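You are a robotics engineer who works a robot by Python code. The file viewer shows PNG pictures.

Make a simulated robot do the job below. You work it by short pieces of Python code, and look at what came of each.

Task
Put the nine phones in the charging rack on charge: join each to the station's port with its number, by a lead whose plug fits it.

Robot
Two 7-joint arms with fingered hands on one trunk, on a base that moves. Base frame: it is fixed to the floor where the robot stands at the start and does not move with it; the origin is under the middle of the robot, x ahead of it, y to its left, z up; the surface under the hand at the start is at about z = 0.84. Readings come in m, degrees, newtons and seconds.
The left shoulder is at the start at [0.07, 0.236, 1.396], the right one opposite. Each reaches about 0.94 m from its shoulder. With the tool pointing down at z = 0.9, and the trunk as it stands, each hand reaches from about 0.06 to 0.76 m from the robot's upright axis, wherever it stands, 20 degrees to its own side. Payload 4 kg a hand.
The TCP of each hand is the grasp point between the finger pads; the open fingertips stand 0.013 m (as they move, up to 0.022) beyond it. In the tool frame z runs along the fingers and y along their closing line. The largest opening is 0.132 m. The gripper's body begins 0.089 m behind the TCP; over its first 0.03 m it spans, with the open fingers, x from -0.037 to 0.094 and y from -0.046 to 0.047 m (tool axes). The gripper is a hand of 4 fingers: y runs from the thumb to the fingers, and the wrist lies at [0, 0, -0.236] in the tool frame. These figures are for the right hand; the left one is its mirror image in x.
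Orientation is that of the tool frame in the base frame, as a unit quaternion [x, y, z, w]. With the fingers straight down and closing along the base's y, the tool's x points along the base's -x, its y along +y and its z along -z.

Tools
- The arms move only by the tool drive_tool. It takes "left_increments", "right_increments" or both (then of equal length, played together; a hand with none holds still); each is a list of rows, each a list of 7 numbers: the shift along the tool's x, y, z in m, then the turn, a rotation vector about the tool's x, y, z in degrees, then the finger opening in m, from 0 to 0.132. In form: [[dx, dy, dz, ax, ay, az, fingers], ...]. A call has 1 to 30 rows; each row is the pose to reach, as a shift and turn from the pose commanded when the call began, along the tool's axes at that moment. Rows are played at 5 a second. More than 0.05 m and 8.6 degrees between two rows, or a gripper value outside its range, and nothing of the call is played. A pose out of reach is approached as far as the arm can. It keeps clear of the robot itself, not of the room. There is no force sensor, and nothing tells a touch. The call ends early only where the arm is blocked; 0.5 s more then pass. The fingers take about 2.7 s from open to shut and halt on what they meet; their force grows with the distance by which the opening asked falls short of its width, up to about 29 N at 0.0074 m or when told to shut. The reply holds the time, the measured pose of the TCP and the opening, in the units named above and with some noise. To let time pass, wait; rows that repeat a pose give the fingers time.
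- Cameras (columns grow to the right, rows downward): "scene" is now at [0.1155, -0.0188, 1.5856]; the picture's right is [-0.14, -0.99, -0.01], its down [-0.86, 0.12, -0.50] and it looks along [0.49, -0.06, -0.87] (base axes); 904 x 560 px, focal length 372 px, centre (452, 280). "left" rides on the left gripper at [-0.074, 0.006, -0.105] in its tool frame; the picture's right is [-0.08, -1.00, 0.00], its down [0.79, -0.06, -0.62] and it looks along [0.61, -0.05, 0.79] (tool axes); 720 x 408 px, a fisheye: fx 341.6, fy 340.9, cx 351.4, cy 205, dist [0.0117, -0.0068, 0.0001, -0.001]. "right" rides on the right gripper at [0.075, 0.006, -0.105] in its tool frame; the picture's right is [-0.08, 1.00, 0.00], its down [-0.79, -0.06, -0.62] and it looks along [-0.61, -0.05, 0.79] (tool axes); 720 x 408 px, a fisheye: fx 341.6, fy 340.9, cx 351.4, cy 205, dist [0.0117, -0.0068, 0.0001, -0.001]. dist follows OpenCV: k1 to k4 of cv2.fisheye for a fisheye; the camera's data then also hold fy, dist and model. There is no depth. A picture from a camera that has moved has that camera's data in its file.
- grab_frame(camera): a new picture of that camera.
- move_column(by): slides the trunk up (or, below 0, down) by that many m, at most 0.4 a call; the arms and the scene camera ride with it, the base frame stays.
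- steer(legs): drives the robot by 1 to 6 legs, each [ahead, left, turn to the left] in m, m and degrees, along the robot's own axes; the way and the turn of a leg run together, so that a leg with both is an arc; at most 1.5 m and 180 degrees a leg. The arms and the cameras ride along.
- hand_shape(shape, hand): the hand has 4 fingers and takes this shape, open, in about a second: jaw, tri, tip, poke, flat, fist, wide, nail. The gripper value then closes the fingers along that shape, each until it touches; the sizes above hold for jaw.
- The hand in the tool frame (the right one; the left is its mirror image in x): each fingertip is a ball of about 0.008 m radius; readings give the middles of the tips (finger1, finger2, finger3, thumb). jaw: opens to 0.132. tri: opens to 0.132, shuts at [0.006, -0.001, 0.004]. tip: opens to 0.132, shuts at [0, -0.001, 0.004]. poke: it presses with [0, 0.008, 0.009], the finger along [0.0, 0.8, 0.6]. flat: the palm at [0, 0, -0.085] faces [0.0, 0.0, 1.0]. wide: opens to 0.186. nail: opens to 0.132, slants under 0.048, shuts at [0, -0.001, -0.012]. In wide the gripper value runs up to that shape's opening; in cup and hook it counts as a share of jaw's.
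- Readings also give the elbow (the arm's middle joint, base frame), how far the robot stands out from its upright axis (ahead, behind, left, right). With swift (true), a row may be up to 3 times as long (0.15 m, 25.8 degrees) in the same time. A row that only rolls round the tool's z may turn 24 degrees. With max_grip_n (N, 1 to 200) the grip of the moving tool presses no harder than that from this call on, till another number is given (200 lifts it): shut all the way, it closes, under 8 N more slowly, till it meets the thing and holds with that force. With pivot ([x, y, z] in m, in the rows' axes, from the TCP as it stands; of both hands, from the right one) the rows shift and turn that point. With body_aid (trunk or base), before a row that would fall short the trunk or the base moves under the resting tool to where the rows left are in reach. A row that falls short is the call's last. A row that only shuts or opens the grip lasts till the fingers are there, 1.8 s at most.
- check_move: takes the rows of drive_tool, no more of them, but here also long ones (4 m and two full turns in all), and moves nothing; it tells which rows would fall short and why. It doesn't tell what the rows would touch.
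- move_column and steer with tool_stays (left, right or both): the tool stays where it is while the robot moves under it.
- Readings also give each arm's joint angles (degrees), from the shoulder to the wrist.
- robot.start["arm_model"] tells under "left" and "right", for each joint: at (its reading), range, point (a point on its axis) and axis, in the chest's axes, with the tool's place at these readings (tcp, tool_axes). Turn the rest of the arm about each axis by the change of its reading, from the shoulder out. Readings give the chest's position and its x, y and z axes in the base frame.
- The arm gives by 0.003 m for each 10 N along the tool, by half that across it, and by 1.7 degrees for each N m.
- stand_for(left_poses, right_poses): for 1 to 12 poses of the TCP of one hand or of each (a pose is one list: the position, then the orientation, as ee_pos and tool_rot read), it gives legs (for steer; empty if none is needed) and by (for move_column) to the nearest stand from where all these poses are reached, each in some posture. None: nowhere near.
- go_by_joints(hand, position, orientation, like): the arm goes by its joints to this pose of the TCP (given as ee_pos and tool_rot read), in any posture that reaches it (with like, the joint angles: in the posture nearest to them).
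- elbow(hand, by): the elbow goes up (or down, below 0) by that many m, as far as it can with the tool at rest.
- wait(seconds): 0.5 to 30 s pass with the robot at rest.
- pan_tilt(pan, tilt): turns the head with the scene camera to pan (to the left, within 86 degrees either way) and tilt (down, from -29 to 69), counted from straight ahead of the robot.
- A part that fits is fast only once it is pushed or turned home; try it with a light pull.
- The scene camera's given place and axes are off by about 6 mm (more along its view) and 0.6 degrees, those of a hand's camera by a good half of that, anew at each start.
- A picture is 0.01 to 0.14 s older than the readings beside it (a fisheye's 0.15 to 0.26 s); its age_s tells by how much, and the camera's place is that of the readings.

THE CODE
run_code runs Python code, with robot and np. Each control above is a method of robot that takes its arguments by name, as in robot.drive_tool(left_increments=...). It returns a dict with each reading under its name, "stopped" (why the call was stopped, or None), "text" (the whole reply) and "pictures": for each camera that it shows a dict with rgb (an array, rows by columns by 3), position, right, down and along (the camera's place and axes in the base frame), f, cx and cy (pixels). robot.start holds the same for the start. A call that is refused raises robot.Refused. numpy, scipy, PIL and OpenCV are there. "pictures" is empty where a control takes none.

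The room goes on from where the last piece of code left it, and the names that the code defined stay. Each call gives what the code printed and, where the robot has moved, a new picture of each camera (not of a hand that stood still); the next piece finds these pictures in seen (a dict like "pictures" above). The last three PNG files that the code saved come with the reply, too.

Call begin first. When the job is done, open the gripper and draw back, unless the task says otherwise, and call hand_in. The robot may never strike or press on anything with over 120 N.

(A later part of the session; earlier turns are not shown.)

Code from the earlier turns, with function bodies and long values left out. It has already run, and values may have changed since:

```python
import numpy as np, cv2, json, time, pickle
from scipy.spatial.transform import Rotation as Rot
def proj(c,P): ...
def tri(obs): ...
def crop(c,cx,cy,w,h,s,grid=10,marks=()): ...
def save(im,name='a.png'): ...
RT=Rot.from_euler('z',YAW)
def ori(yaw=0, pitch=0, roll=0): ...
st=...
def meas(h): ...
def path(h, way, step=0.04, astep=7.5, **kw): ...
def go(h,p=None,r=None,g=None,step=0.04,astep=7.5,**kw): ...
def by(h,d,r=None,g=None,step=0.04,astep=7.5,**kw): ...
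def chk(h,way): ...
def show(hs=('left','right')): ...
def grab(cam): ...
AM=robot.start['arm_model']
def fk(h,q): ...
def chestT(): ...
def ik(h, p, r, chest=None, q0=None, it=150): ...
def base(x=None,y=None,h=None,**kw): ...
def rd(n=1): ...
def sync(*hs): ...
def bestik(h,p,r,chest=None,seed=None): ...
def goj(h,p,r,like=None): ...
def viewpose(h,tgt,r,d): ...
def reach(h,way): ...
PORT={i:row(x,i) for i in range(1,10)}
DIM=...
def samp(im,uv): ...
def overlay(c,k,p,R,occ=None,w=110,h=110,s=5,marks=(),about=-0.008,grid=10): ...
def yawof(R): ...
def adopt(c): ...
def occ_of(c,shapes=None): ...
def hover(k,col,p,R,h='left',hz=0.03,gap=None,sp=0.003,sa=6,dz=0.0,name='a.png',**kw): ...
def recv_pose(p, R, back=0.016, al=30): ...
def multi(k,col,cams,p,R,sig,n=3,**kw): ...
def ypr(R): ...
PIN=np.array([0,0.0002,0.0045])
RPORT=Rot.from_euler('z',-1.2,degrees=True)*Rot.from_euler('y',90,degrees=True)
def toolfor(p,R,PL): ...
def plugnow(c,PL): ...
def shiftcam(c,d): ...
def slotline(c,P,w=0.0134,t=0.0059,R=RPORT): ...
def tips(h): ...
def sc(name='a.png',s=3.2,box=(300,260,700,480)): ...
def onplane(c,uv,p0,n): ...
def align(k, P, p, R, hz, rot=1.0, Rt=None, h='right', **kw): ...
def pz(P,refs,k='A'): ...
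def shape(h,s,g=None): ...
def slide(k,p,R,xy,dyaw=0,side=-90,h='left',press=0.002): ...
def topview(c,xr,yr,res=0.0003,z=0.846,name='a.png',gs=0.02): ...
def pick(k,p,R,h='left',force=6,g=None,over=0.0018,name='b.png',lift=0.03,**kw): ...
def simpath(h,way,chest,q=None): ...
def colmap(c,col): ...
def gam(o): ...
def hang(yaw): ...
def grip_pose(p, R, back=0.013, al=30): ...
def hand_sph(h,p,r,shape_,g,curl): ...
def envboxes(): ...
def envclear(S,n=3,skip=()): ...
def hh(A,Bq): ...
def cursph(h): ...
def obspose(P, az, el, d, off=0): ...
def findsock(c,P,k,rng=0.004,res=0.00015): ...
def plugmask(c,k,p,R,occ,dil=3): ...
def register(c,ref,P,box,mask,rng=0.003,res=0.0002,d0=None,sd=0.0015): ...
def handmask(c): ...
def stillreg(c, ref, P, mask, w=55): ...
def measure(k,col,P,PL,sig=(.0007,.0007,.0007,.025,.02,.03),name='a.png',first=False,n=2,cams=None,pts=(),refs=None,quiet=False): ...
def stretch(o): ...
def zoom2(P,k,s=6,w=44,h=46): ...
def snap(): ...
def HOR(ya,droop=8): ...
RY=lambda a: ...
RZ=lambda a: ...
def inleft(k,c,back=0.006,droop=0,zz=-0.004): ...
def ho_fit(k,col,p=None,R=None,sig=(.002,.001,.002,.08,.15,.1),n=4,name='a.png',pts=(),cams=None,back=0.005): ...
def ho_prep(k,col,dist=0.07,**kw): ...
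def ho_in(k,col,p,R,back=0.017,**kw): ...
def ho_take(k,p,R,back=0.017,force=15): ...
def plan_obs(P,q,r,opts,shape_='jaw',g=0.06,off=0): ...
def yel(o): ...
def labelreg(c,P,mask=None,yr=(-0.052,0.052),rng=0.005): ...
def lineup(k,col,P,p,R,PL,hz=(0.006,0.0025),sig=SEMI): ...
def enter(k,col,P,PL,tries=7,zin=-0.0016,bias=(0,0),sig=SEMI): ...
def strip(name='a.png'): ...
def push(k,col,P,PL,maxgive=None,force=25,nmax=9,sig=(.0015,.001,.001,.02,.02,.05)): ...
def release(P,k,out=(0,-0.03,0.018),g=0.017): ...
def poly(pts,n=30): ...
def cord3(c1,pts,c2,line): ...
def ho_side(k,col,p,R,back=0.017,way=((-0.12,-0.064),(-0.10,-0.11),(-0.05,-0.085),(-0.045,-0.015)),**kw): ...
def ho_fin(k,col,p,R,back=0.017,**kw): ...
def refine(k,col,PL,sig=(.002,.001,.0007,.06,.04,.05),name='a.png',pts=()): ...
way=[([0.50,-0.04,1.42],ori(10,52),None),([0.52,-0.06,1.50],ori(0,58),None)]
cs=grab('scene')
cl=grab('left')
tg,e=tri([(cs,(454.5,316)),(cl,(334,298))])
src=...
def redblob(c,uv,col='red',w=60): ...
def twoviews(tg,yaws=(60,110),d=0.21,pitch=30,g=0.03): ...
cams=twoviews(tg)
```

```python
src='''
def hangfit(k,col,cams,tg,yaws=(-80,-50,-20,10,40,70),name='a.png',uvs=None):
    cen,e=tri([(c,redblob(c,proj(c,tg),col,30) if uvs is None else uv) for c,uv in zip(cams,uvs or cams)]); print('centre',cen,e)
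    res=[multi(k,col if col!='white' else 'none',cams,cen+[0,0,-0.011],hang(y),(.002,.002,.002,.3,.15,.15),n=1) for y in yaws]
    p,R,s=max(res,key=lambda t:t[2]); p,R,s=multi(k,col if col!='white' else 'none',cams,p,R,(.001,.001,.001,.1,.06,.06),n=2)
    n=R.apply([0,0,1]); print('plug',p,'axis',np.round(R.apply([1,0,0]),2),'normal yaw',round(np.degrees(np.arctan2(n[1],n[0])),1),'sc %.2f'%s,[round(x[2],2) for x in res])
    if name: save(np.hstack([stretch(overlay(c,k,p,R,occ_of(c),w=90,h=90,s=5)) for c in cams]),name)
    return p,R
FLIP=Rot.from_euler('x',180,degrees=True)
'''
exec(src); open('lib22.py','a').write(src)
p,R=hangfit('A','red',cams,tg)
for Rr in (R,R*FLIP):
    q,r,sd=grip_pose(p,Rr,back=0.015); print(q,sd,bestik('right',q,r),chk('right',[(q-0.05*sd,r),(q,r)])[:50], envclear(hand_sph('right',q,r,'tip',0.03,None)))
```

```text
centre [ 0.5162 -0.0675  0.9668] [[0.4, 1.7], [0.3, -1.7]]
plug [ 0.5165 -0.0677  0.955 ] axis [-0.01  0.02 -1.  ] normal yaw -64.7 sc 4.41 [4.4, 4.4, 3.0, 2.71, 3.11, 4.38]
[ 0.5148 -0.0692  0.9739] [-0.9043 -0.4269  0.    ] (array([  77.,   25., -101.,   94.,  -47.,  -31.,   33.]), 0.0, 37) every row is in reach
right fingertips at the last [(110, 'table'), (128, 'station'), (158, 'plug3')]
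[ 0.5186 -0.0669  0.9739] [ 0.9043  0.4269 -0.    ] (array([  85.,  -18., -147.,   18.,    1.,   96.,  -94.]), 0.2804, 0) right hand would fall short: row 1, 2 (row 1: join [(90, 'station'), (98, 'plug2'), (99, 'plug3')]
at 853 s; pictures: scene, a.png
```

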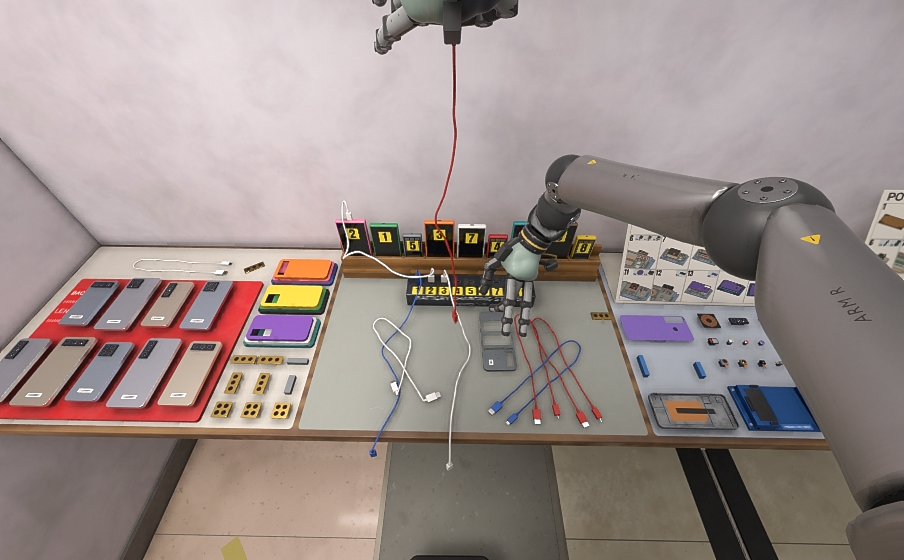

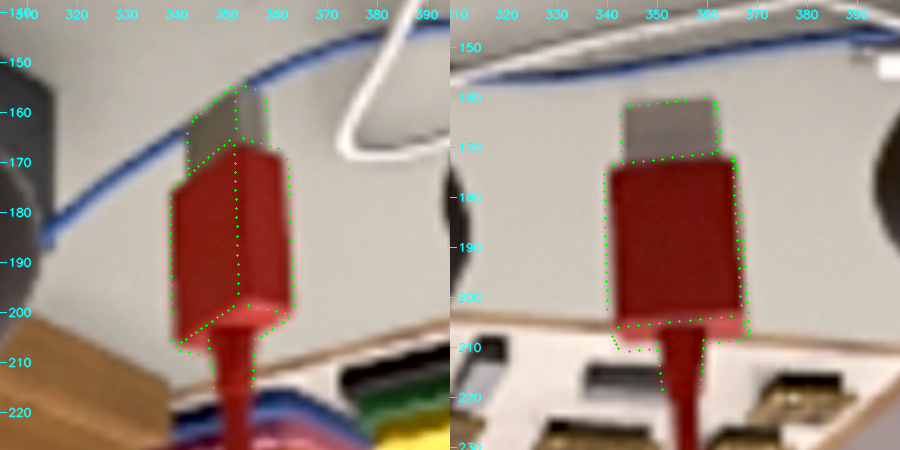

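```python
src='''
def dang_fit(k,col,p,R,name='a.png',sig=(.0003,.004,.002,.08,.06,.06),extra=False):
    rd(); cr=grab('right',2); cams=[cr]
    p,R,s=multi(k,col if col!='white' else 'none',cams,p,R,sig,n=3); st.cr=cr
    st.e=R.inv().apply(cr['tp']+cr['tr'].apply(PIN)-p); print('plug',p,'sc %.2f'%s,'pinch in plug',np.round(st.e*1000,1),'axis in tool',np.round((cr['tr'].inv()*R).apply([1,0,0]),2),'normal',np.round((cr['tr'].inv()*R).apply([0,0,1]),2))
    if name: save(stretch(overlay(cr,k,p,R,occ_of(cr),w=160,h=120,s=4)),name)
    return p,R
def dang_in(k,col,p,R,back=0.015,pre=0.06,stop=0.012,g=0.03):
    q,r,sd=grip_pose(p,R,back=back); sync('right')
    path('right',[(q+pre*sd+[0,0,0.0],r,g)],step=0.025); adopt(look('right')); go('right',q+stop*sd,r,step=0.01)
    return dang_fit(k,col,p,R)
'''
exec(src); open('lib22.py','a').write(src)
q,r,sd=grip_pose(p,R,back=0.015); sync('right')
go('right',p+[-0.05,-0.075,0.025],ori(55,30),step=0.025)
p,R=dang_in('A','red',p,R)
```

```text
plug [ 0.5139 -0.0674  0.955 ] sc 1.81 pinch in plug [-13.2 -13.6   1.9] axis in tool [0.61 0.   0.79] normal [-0.01 -1.    0.01]
at 859 s; pictures: scene, right, a.png
```

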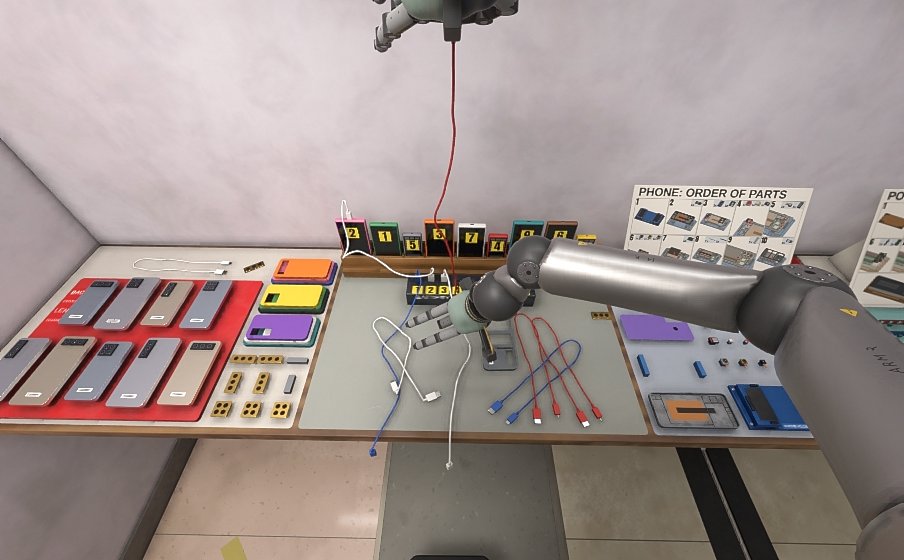

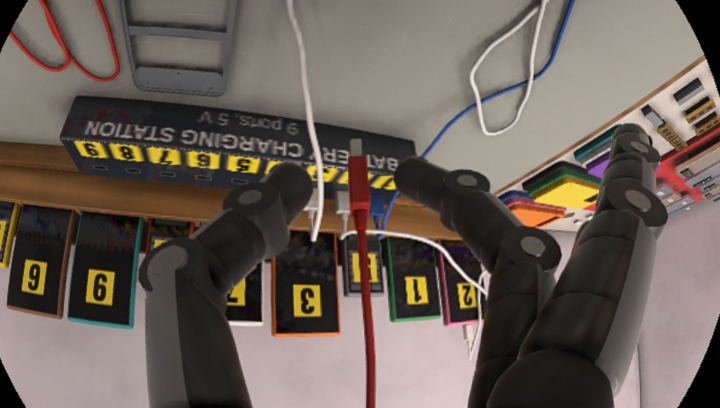

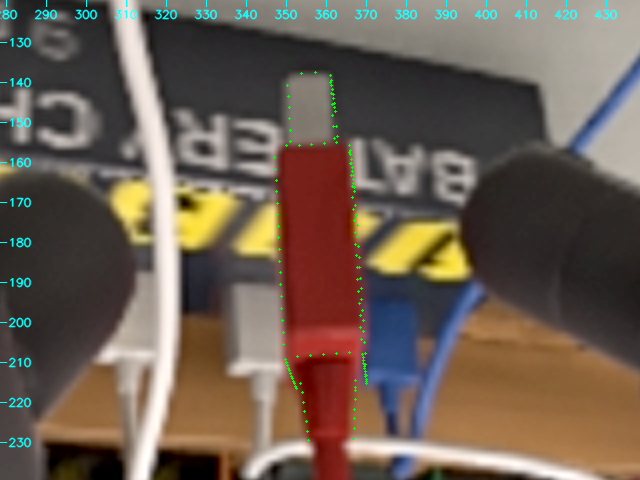

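```python
Rv=hang(-64.7)
p1,R1,s=multi('A','red',[st.cr],p,Rv,(.0003,.004,.002,.08,1e-4,1e-4),n=3); print(p1,s,np.round(R1.inv().apply(st.cr['tp']+st.cr['tr'].apply(PIN)-p1)*1000,1))
p2,R2,s=multi('A','red',[st.cr],p,Rv,(.003,.004,.002,.08,.03,1e-4),n=3); print(p2,s,np.round(R2.inv().apply(st.cr['tp']+st.cr['tr'].apply(PIN)-p2)*1000,1))
e=R2.inv().apply(st.cr['tp']+st.cr['tr'].apply(PIN)-p2)
by('right',R2.apply(np.array([-0.015,-0.002,0])-e),g=0.022,step=0.005)
p,R=dang_fit('A','red',p2,R2,sig=(.0015,.003,.002,.08,.03,.03))
```

```text
[ 0.516  -0.0672  0.9548] 1.9190743026975474 [-15.1 -13.4   2.8]
[ 0.5164 -0.0669  0.9545] 1.9553043906458352 [-15.4 -13.9   2.8]
plug [ 0.5156 -0.067   0.9554] sc 1.98 pinch in plug [-14.5  -0.6   0.7] axis in tool [ 0.53 -0.02  0.85] normal [ 0.06 -1.   -0.06]
at 861 s; pictures: scene, right, a.png
```

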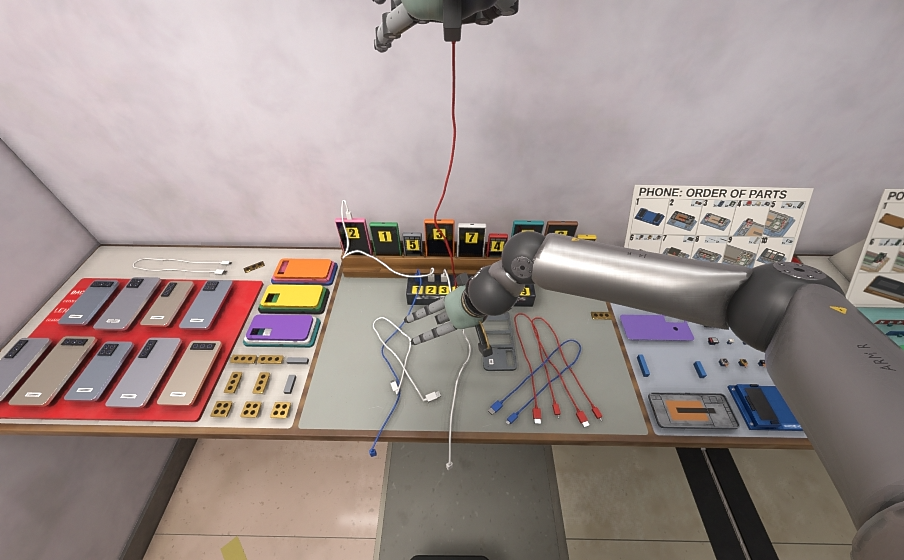

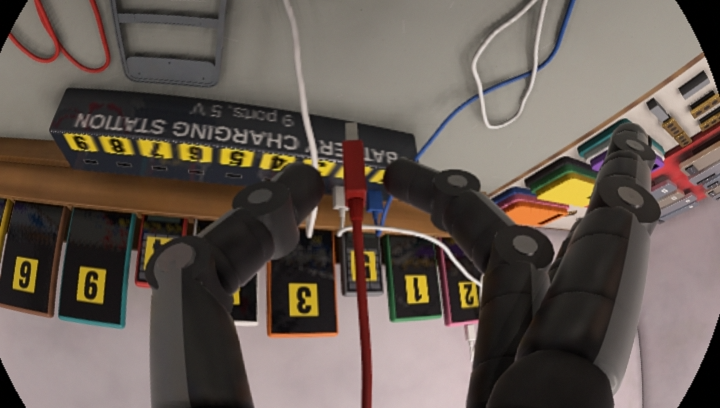

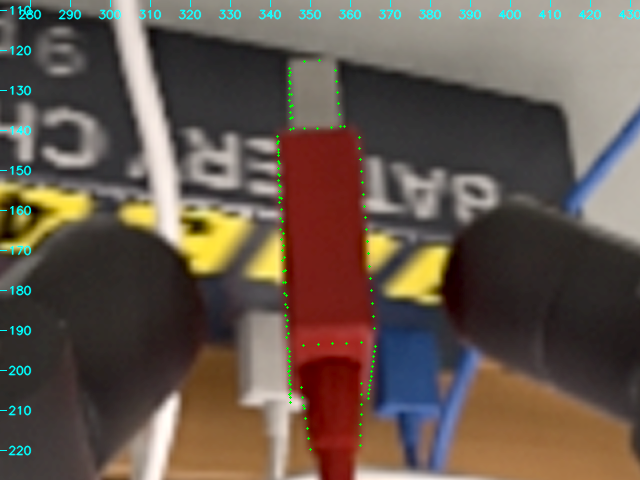

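```python
go('right',g=0.0,max_grip_n=15); rd(); print(tips('right'))
cr=look('right'); PL=(cr['tr'].inv().apply(p-cr['tp']),cr['tr'].inv()*R)
PL=refine('A','red',PL,sig=(.0015,.0015,.001,.08,.03,.05),name='b.png')
P=PORT[4]; q,r=toolfor(P+[0,0,0.025],RPORT,PL)
sync()
wl=[([0.46,0.02,1.36],ori(10,45),None),([0.40,0.06,1.15],ori(30,20),None)]
print(chk('left',wl)[:60]); path('left',wl,step=0.015,astep=5)
wr=[([0.60,-0.11,1.02],r,None)]; print(chk('right',wr)[:60]); path('right',wr,step=0.015,astep=5)
print(tips('left')); c=sc('a.png',s=3.4,box=(260,160,620,480))
```

```text
(0.0055, [[23, 80, 3], [0, 10, 4], [-24, 85, 1], [0, -11, 2]])
sc 1.41 pinch/plug [-13.5  -0.3   0.4] turn [-0.1 -3.3 -4.3] axis in tool [ 0.6  -0.07  0.8 ]
every row is in reach
left fingertips at the last pose, as n
every row is in reach
right fingertips at the last pose, as 
(0.0045, [[-23, 77, 4], [0, 10, -10], [22, 78, 4], [0, -14, -13]])
at 875 s; pictures: scene, right, left, b.png, a.png
```

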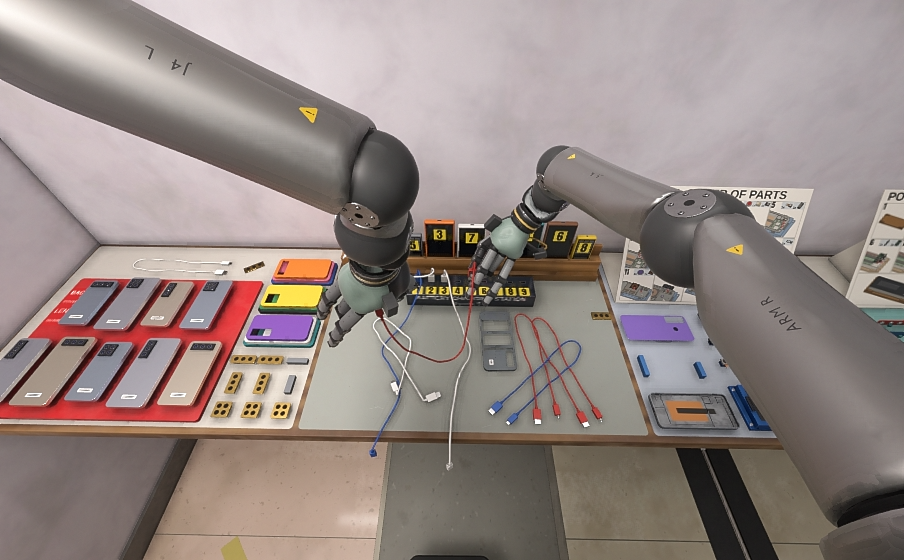

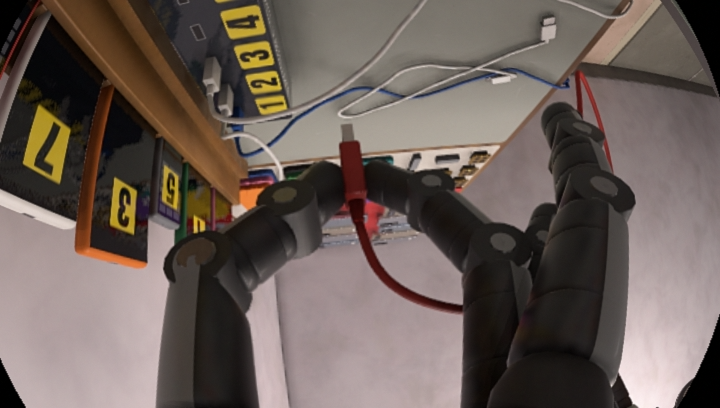

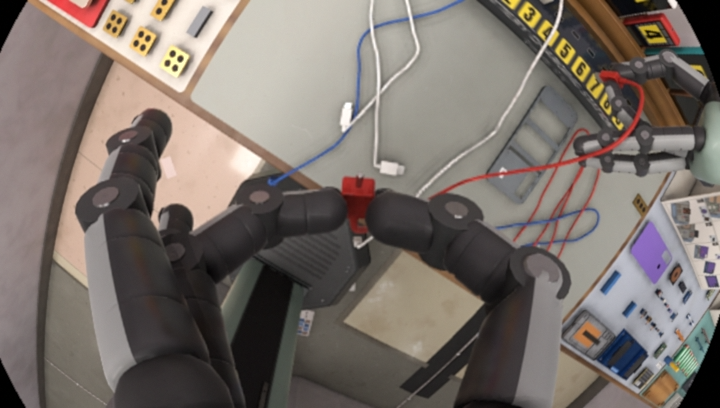

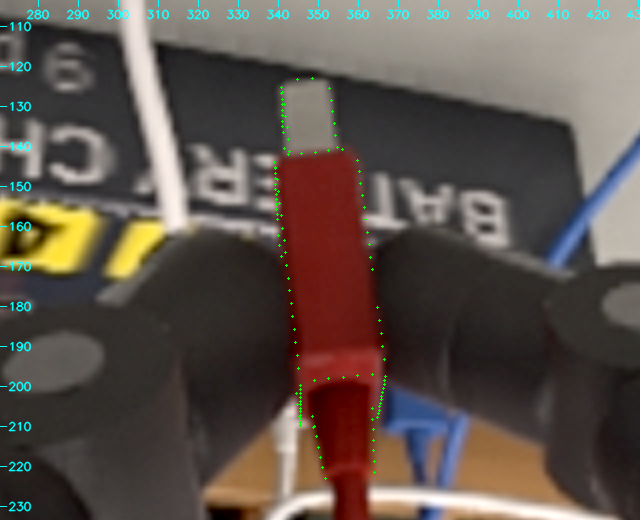

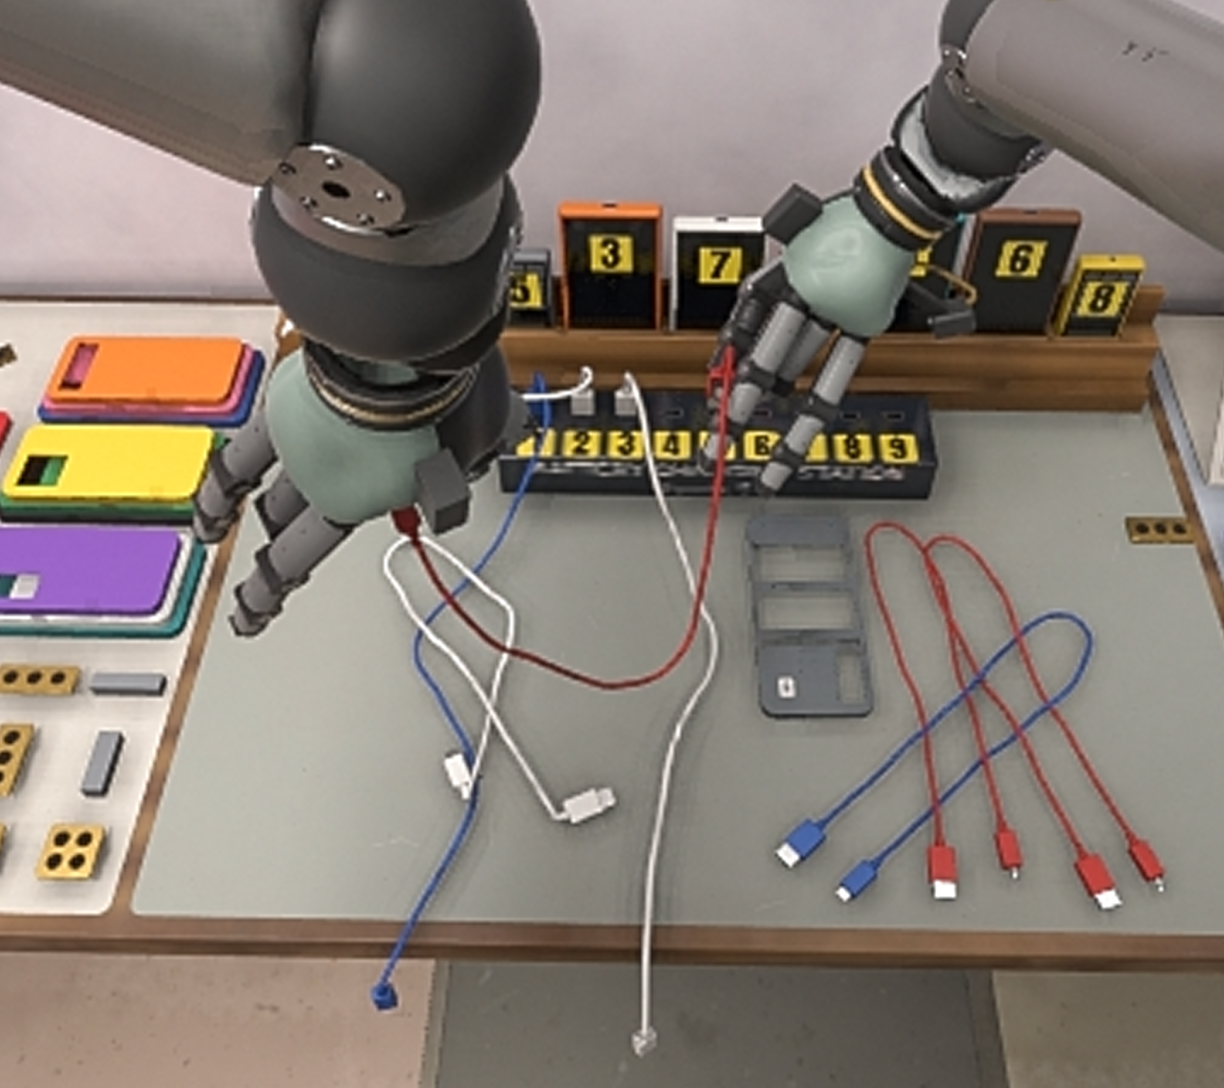

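```python
sync()
wl=[([0.33,-0.03,1.03],ori(100,0),None),([0.285,-0.115,0.93],ori(160,0),None)]
print(chk('left',wl)[:60]); path('left',wl,step=0.015,astep=6)
wr=[([0.665,-0.095,0.965],r,None)]; print(chk('right',wr)[:60]); path('right',wr,step=0.012)
go('left',[0.265,-0.12,0.865],step=0.012)
c=sc('b.png',s=3.4,box=(260,200,620,500))
go('left',g=0.03); by('left',[-0.02,0,0.06],step=0.015); by('left',[0.06,0.08,0.10],ori(140,0),step=0.03)
c=sc('a.png',s=3.4,box=(260,200,620,500))
```

```text
every row is in reach
left fingertips at the last pose, as n
right hand would fall short: row 1 (row 1: the arm is stretc
OFF right [-0.0373 -0.0085  0.0295] 0.2062289905811746
 , tilt: [0.1, 47.9]
at 888 s; pictures: scene, right, left, b.png, a.png
```

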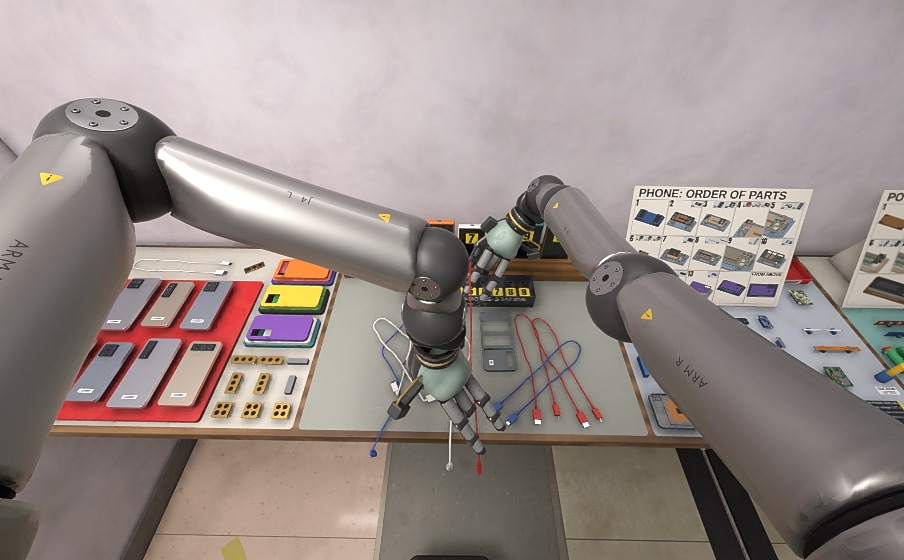

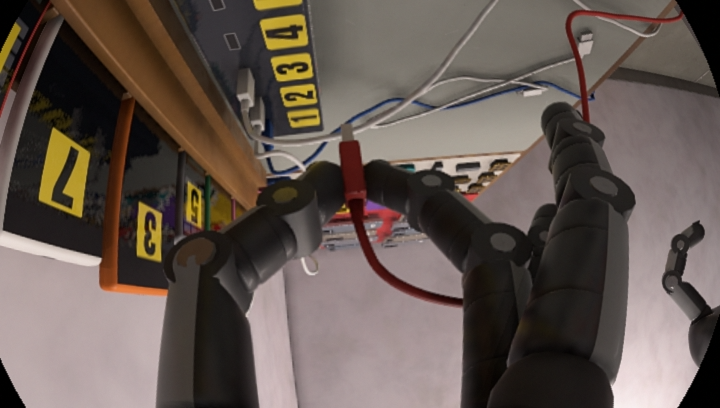

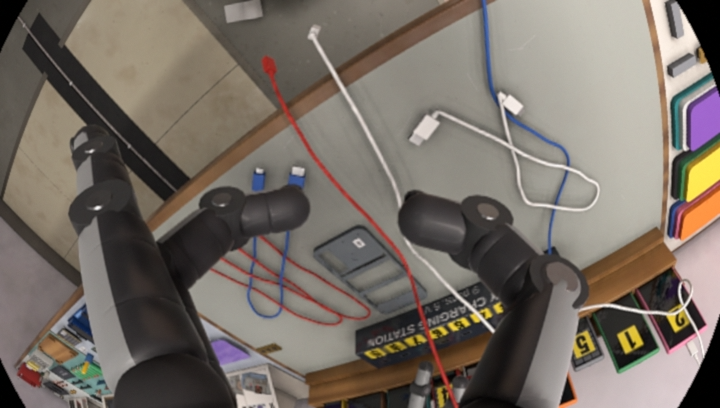

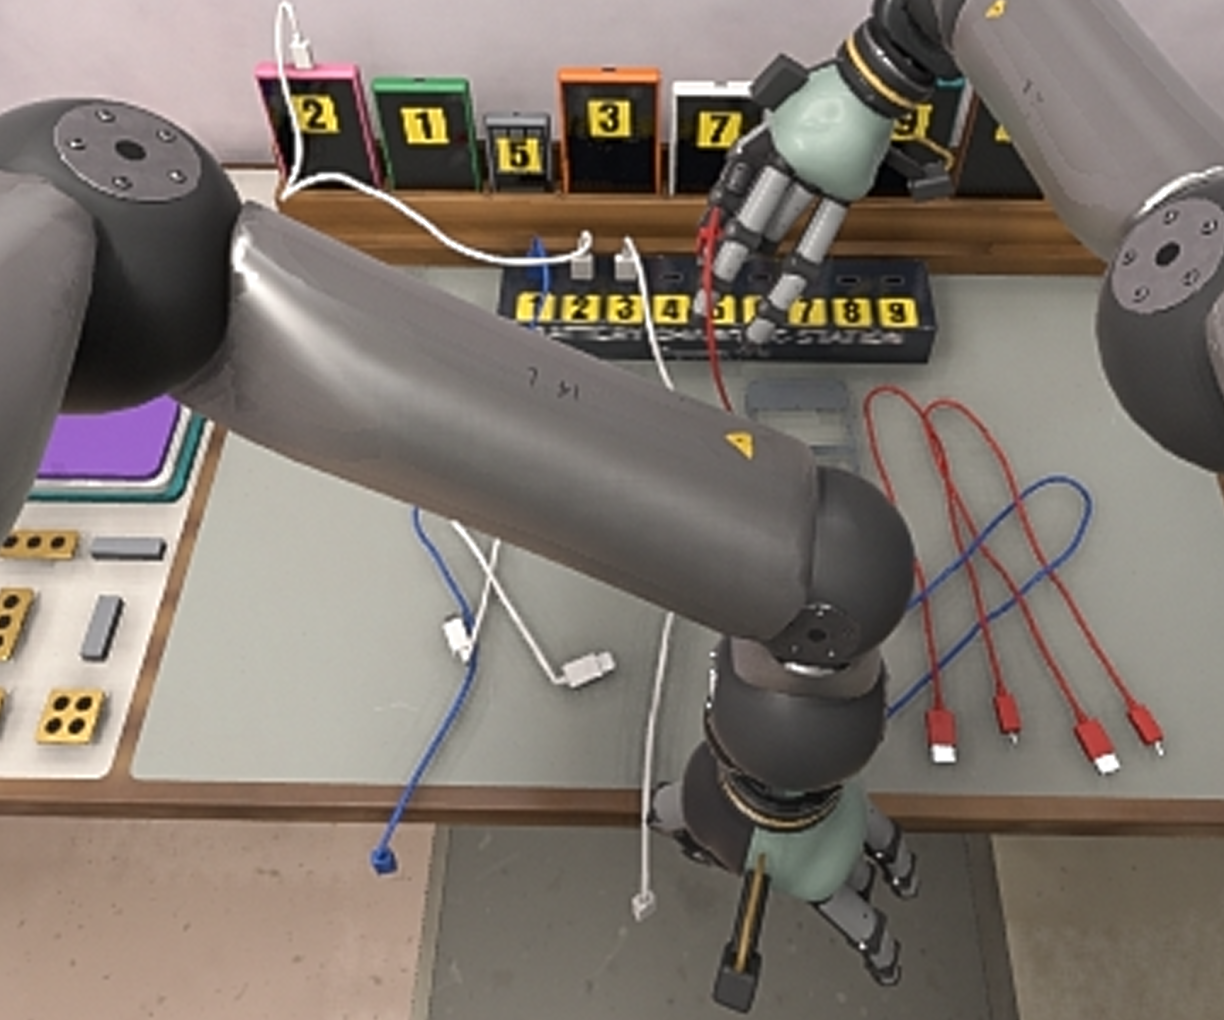

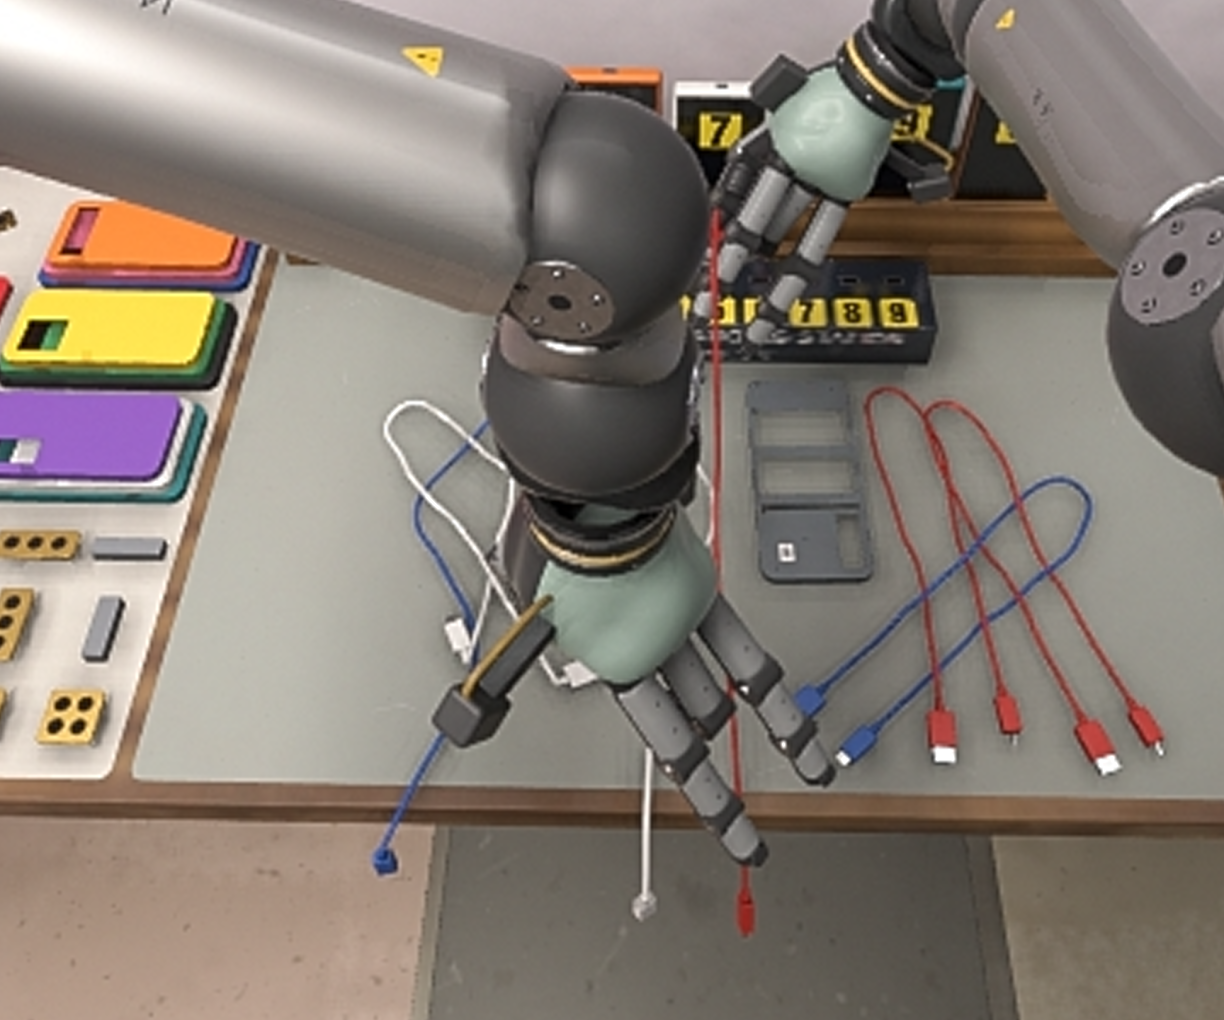

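```python
src='''
def setup(P,k,col,PL,opts,bx=0.10,dy=0.10,via=(-0.02,-0.03,0.03),refs=None,lpre=(-0.06,0.04,0.08),meas_=True,**kw):
    q,r=toolfor(P+[0,0,DIM[k]['l']+0.015],st.Rt,PL)
    print('right clear',envclear(hand_sph('right',q-[0,0,DIM[k]['l']+0.016],r,'tip',0.016,None)))
    pl,rl=plan_obs(P+[0,0,0.012],q,r,opts); sync()
    go('left',pl+np.array(lpre),rl,step=0.03); shape('left','jaw',0.06)
    print(base(bx,P[1]+dy,0,tool_stays='both')); sync()
    w=[(q+np.array(via),r,None),(q,r,None)]
    if not reach('right',w): print(chk('right',w)); return
    path('right',w,step=0.012); go('left',pl,rl,step=0.02); adopt(look('right'))
    if meas_: return measure(k,col,P,PL,sig=(.0015,.002,.001,.12,.04,.08),first=True,refs=refs,n=4,**kw)
'''
exec(src); open('lib22.py','a').write(src)
p,R,PL=setup(P,'A','red',PL,[(140,30,0.27),(140,30,0.28),(140,30,0.29)],refs=[PORT[4],PORT[5]])
```

```text
right clear [(-1, 'ph7'), (0, 'station'), (3, 'rack')]
(140, 30, 0.27) [0.595 0.01  0.965] hands 25 [(64, 'plug1')] ik (0.0, 36)
(140, 30, 0.28) [0.589 0.015 0.97 ] hands 35 [(71, 'station')] ik (0.0, 36)
(140, 30, 0.29) [0.582 0.021 0.975] hands 44 [(78, 'station')] ik (0.0, 36)
[-0.0933 -0.0555 -0.3   ]
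right hand would fall short: row 1, 2 (row 1: the arm is stretched; short by 0.053 m and 0.0 degrees; no clear posture reaches the last pose from here; it does with the base 0.1 m ahead and 0.0 to the left and the trunk moved by -0.15; with body_aid the robot looks for a place from which the rows are in reach)
right fingertips at the last pose, as now bent (base frame): [[0.552, -0.273, 0.919], [0.625, -0.272, 0.928], [0.555, -0.239, 0.951], [0.644, -0.278, 0.928]]
Traceback (most recent call last):
  File "code136", line 14, in <module>
    p,R,PL=setup(P,'A','red',PL,[(140,30,0.27),(140,30,0.28),(140,30,0.29)],refs=[PORT[4],PORT[5]])
    ^^^^^^
TypeError: cannot unpack non-iterable NoneType object
at 895 s; pictures: scene, right, left
```

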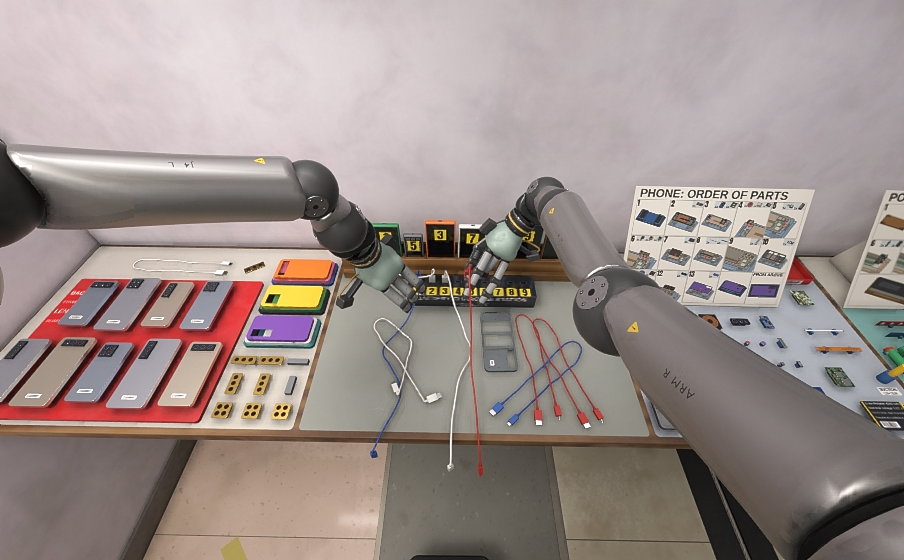

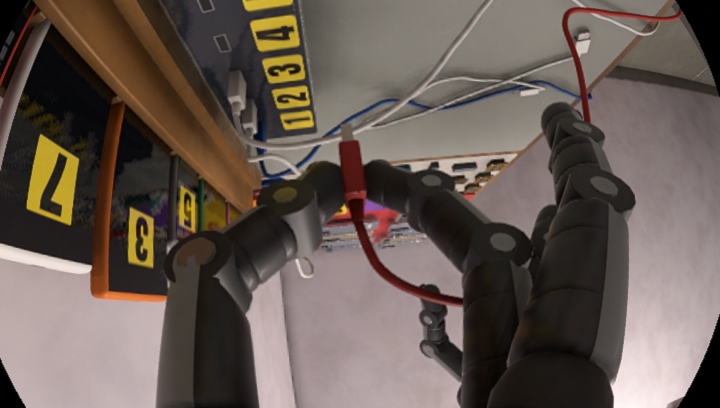

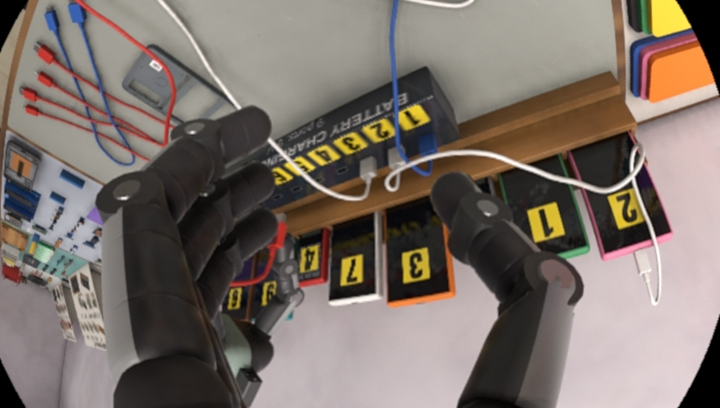

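```python
print(st.r['text'][:300])
sync(); by('right',[-0.04,-0.02,0.03],step=0.015)
print(base(0.10,P[1]+0.10,0,tool_stays='both')); print(st.r['text'][:200]); show()
PL=refine('A','red',PL,sig=(.0015,.0015,.001,.08,.05,.02),name='b.png')
```

```text
time: 894.9
left_ee_pos: [0.5262, -0.1085, 1.0409]
left_tool_rot: [0.863, -0.468, 0.169, 0.087]
left_finger_gap: 0.0609
left_shape: jaw
left_fingertips: [[-0.0233, 0.0381, 0.0046], [-0.0004, 0.0372, 0.0051], [0.0233, 0.0373, 0.0047], [-0.0004, -0.0403, 0.004]]
left_joint angles: [97.8, 31.9, -116.3,
[-0.0799 -0.0468 -0.5   ]
time: 898.1
left_ee_pos: [0.5274, -0.1077, 1.0397]
left_tool_rot: [0.863, -0.468, 0.169, 0.086]
left_finger_gap: 0.0609
left_shape: jaw
left_fingertips: [[-0.0233, 0.0381, 0.0046], [-0.0004, 0.0372, 0
left T [0.5358 0.0512 1.0397] err mm [0. 0. 0.] deg [0. 0. 0.] gap 0.0609 J [97.8, 32.2, -116.1, 97.3, -47.7, -6.1, 24.3] elb [0.3  0.35 1.44]
right T [ 0.5834 -0.119   1.0209] err mm [0. 0. 0.] deg [0. 0. 0.] gap 0.0054 J [78.7, -4.6, -105.4, 0.1, -80.1, 51.1, -85.8] elb [ 0.32 -0.23  1.34]
sc 1.11 pinch/plug [-14.7  -1.8   0.1] turn [-0.5 -0.7  0.2] axis in tool [ 0.59 -0.08  0.8 ]
at 899 s; pictures: scene, right, b.png
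```

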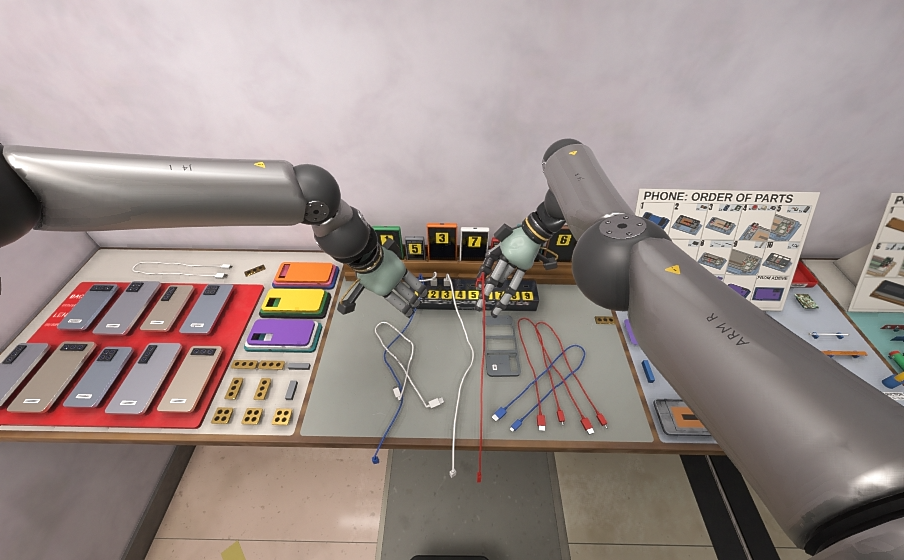

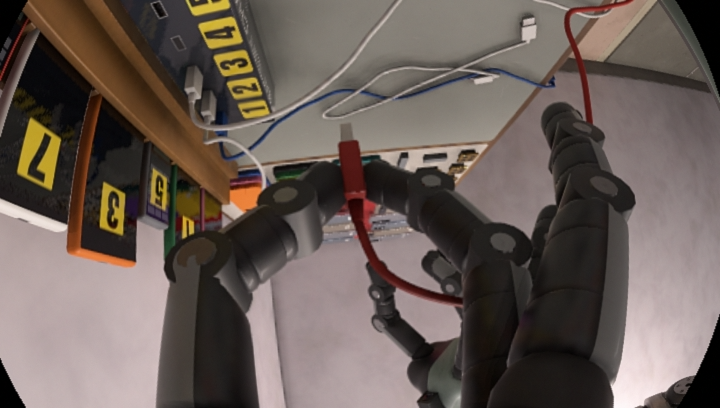

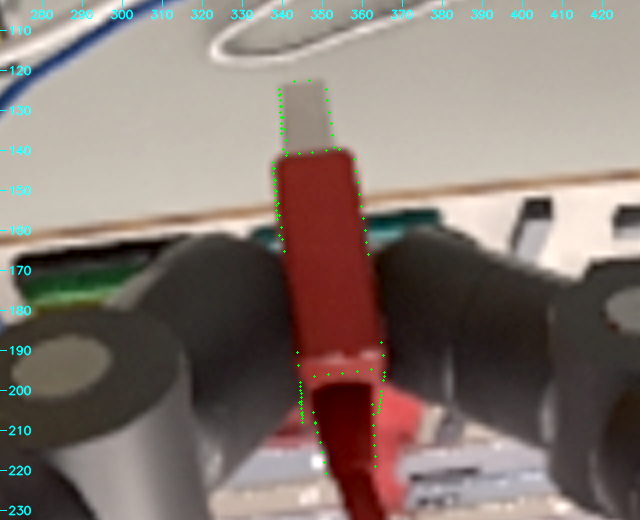

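```python
print(st.r['text'].split('head pan')[-1][:500])
p0,r0=meas('right'); q,r=toolfor(P+[0,0,0.025],RPORT,PL); print(np.degrees((r0.inv()*r).magnitude()))
print(np.array(AM['right']['range']))
for tp in ([0.583,-0.119,1.02],[0.55,-0.14,1.06],[0.53,-0.15,1.08]):
    print(ik('right',tp,r,q0=[85,30,-105,60,-65,30,-65]), chk('right',[(tp,r)])[:150])
```

```text
, tilt: [0.1, 47.9]
0.8532194333799771
[[ -66.  170.]
 [ -23.  147.]
 [-147.  147.]
 [   2.  144.]
 [ -84.   84.]
 [-115.  115.]
 [-172.  172.]]
(array([  86.,   20., -112.,   52.,  -47.,   43.,  -46.]), 0.0, 35) every row is in reach
right fingertips at the last pose, as now bent (base frame): [[0.442, -0.28, 1.011], [0.515, -0.279, 1.02], [0.445, -0.245, 1.04
(array([  91.,   30., -110.,   69.,  -49.,   38.,  -42.]), 0.0, 35) every row is in reach
right fingertips at the last pose, as now bent (base frame): [[0.404, -0.29, 1.051], [0.477, -0.29, 1.059], [0.407, -0.255, 1.08
(array([  93.,   35., -109.,   77.,  -49.,   36.,  -40.]), 0.0, 35) every row is in reach
right fingertips at the last pose, as now bent (base frame): [[0.382, -0.294, 1.071], [0.455, -0.294, 1.079], [0.385, -0.259, 1.
at 902 s; pictures: scene
```

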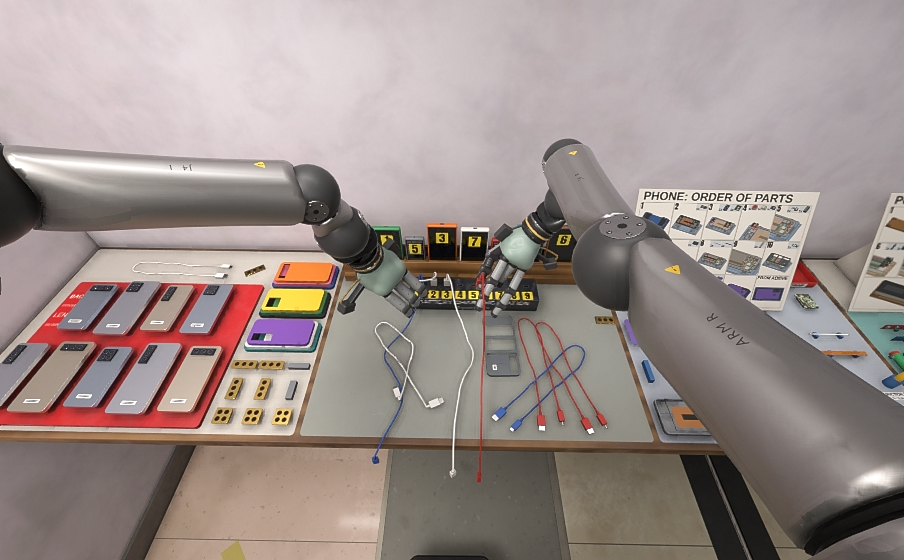

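```python
tp=np.array([0.57,-0.12,1.05]); q1,e,m=ik('right',tp,r,q0=[85,30,-105,60,-65,30,-65]); q0=np.array(st.r['right_joint angles']); cp,cR=chestT(); worst=1e9
for t in np.linspace(0,1,9):
    x,Rm,_,_=fk('right',q0+(q1-q0)*t); pp=cp+cR@x; rr=RT*Rot.from_matrix(cR@Rm); S=hand_sph('right',pp,rr,'tip',0.005,1); e=envclear(S,1); h2=hh(S,cursph('left')); worst=min(worst,e[0][0],h2); print(np.round(pp,3),e,h2)
if worst>25:
    goj('right',tp,r,q1); show()
    print(base(0.10,P[1]+0.10,0,tool_stays='both')); show()
```

```text
[ 0.586 -0.113  1.02 ] [(113, 'ph7')] 81
[ 0.595 -0.12   1.02 ] [(105, 'ph7')] 88
[ 0.601 -0.125  1.021] [(100, 'ph7')] 94
[ 0.604 -0.129  1.022] [(97, 'ph7')] 97
[ 0.604 -0.13   1.024] [(99, 'ph7')] 99
[ 0.6   -0.13   1.027] [(103, 'ph7')] 97
[ 0.593 -0.128  1.032] [(111, 'ph7')] 94
[ 0.583 -0.125  1.037] [(123, 'ph7')] 88
[ 0.568 -0.119  1.044] [(138, 'ph7')] 80
left T [0.5358 0.0507 1.0398] err mm [-0.  -0.5  0.1] deg [0. 0. 0.] gap 0.0609 J [97.8, 32.2, -116.2, 97.3, -47.7, -6.1, 24.3] elb [0.3  0.35 1.44]
right T [ 0.5708 -0.1207  1.05  ] err mm [0. 0. 0.] deg [0. 0. 0.] gap 0.0053 J [88.2, 23.1, -108.3, 59.2, -50.9, 39.1, -44.8] elb [ 0.32 -0.4   1.39]
[ 0.1025  0.023  -0.5   ]
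left T [0.5386 0.0508 1.0415] err mm [0. 0. 0.] deg [0. 0. 0.] gap 0.0609 J [96.4, 27.5, -115.4, 126.8, -55.5, -26.9, 52.9] elb [0.5  0.39 1.44]
right T [ 0.5725 -0.1199  1.0507] err mm [0. 0. 0.] deg [0. 0. 0.] gap 0.0053 J [86.0, 54.4, -104.6, 107.1, -48.4, 19.0, -37.0] elb [ 0.39 -0.48  1.39]
at 912 s; pictures: scene, right
```

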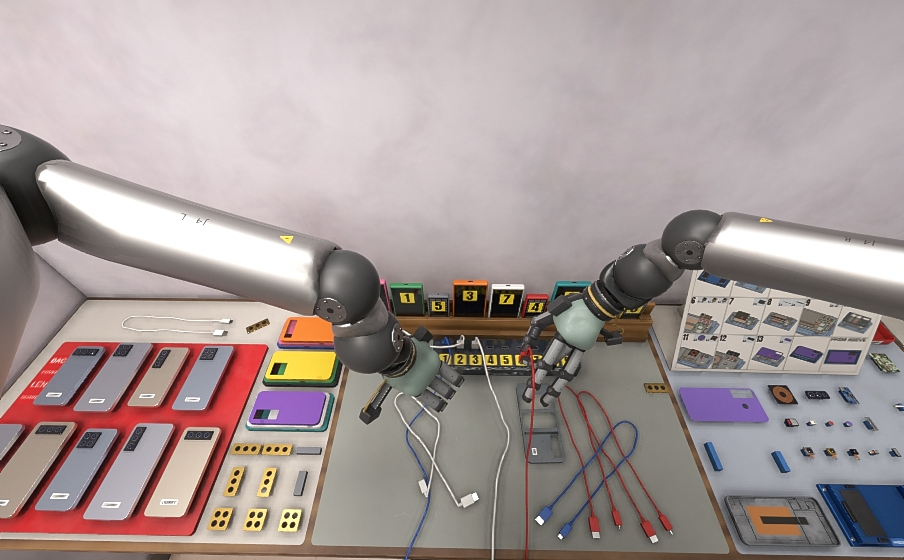

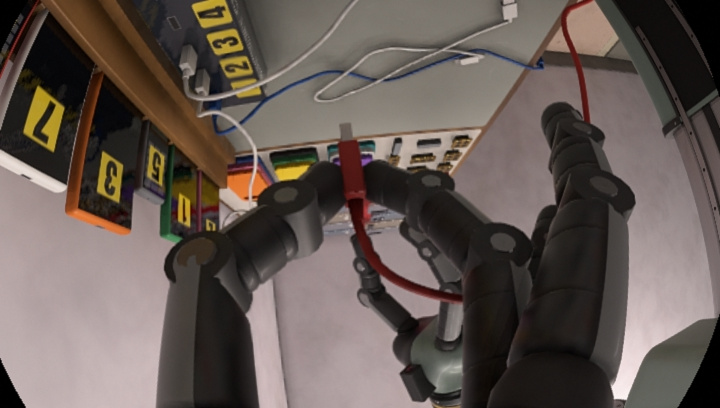

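```python
q,r=toolfor(P+[0,0,0.025],RPORT,PL); r2=RY(2.5)*r if False else r
for a in (-3,0,3):
    Rt=Rot.from_euler('y',a,degrees=True)*RPORT; q,r=toolfor(P+[0,0,0.0],Rt,PL); print(a,envclear(hand_sph('right',q,r,'tip',0.005,1)),envclear(hand_sph('right',q,r,'tip',0.016,None)))
Rt=Rot.from_euler('y',-2.5,degrees=True)*RPORT
q,r=toolfor(P+[0,0,0.025],Rt,PL)
pl,rl=plan_obs(P+[0,0,0.012],q,r,[(140,30,0.27)]); sync()
path('right',[(q+[-0.02,-0.035,0.03],r,None),(q+[-0.003,-0.02,0.002],r,None),(q,r,None)],step=0.012); go('left',pl,rl,step=0.02); adopt(look('right'))
p,R,PL=measure('A','red',P,PL,sig=(.0015,.002,.001,.12,.04,.08),first=True,refs=[PORT[4],PORT[5]],n=4)
```

```text
-3 [(3, 'station'), (8, 'ph7'), (11, 'rack')] [(2, 'ph7'), (3, 'station'), (7, 'rack')]
0 [(3, 'station'), (5, 'ph7'), (9, 'rack')] [(-1, 'ph7'), (2, 'station'), (5, 'rack')]
3 [(2, 'ph7'), (2, 'station'), (7, 'rack')] [(-3, 'ph7'), (1, 'station'), (2, 'rack')]
(140, 30, 0.27) [0.595 0.01  0.965] hands 25 [(64, 'plug1')] ik (0.0, 33)
l 0.86 [ 4.7 -2.8] r 0.83 [0.1 3.8]  | sc 1.97 tip [ 1.5  2.6 16.9] rot [ 7.3 -2.8 -0.3] pinch/plug [-14.8  -0.5   0.1] give [ 0.2  0.1 -0.9]
at 919 s; pictures: scene, right, left, a.png
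```

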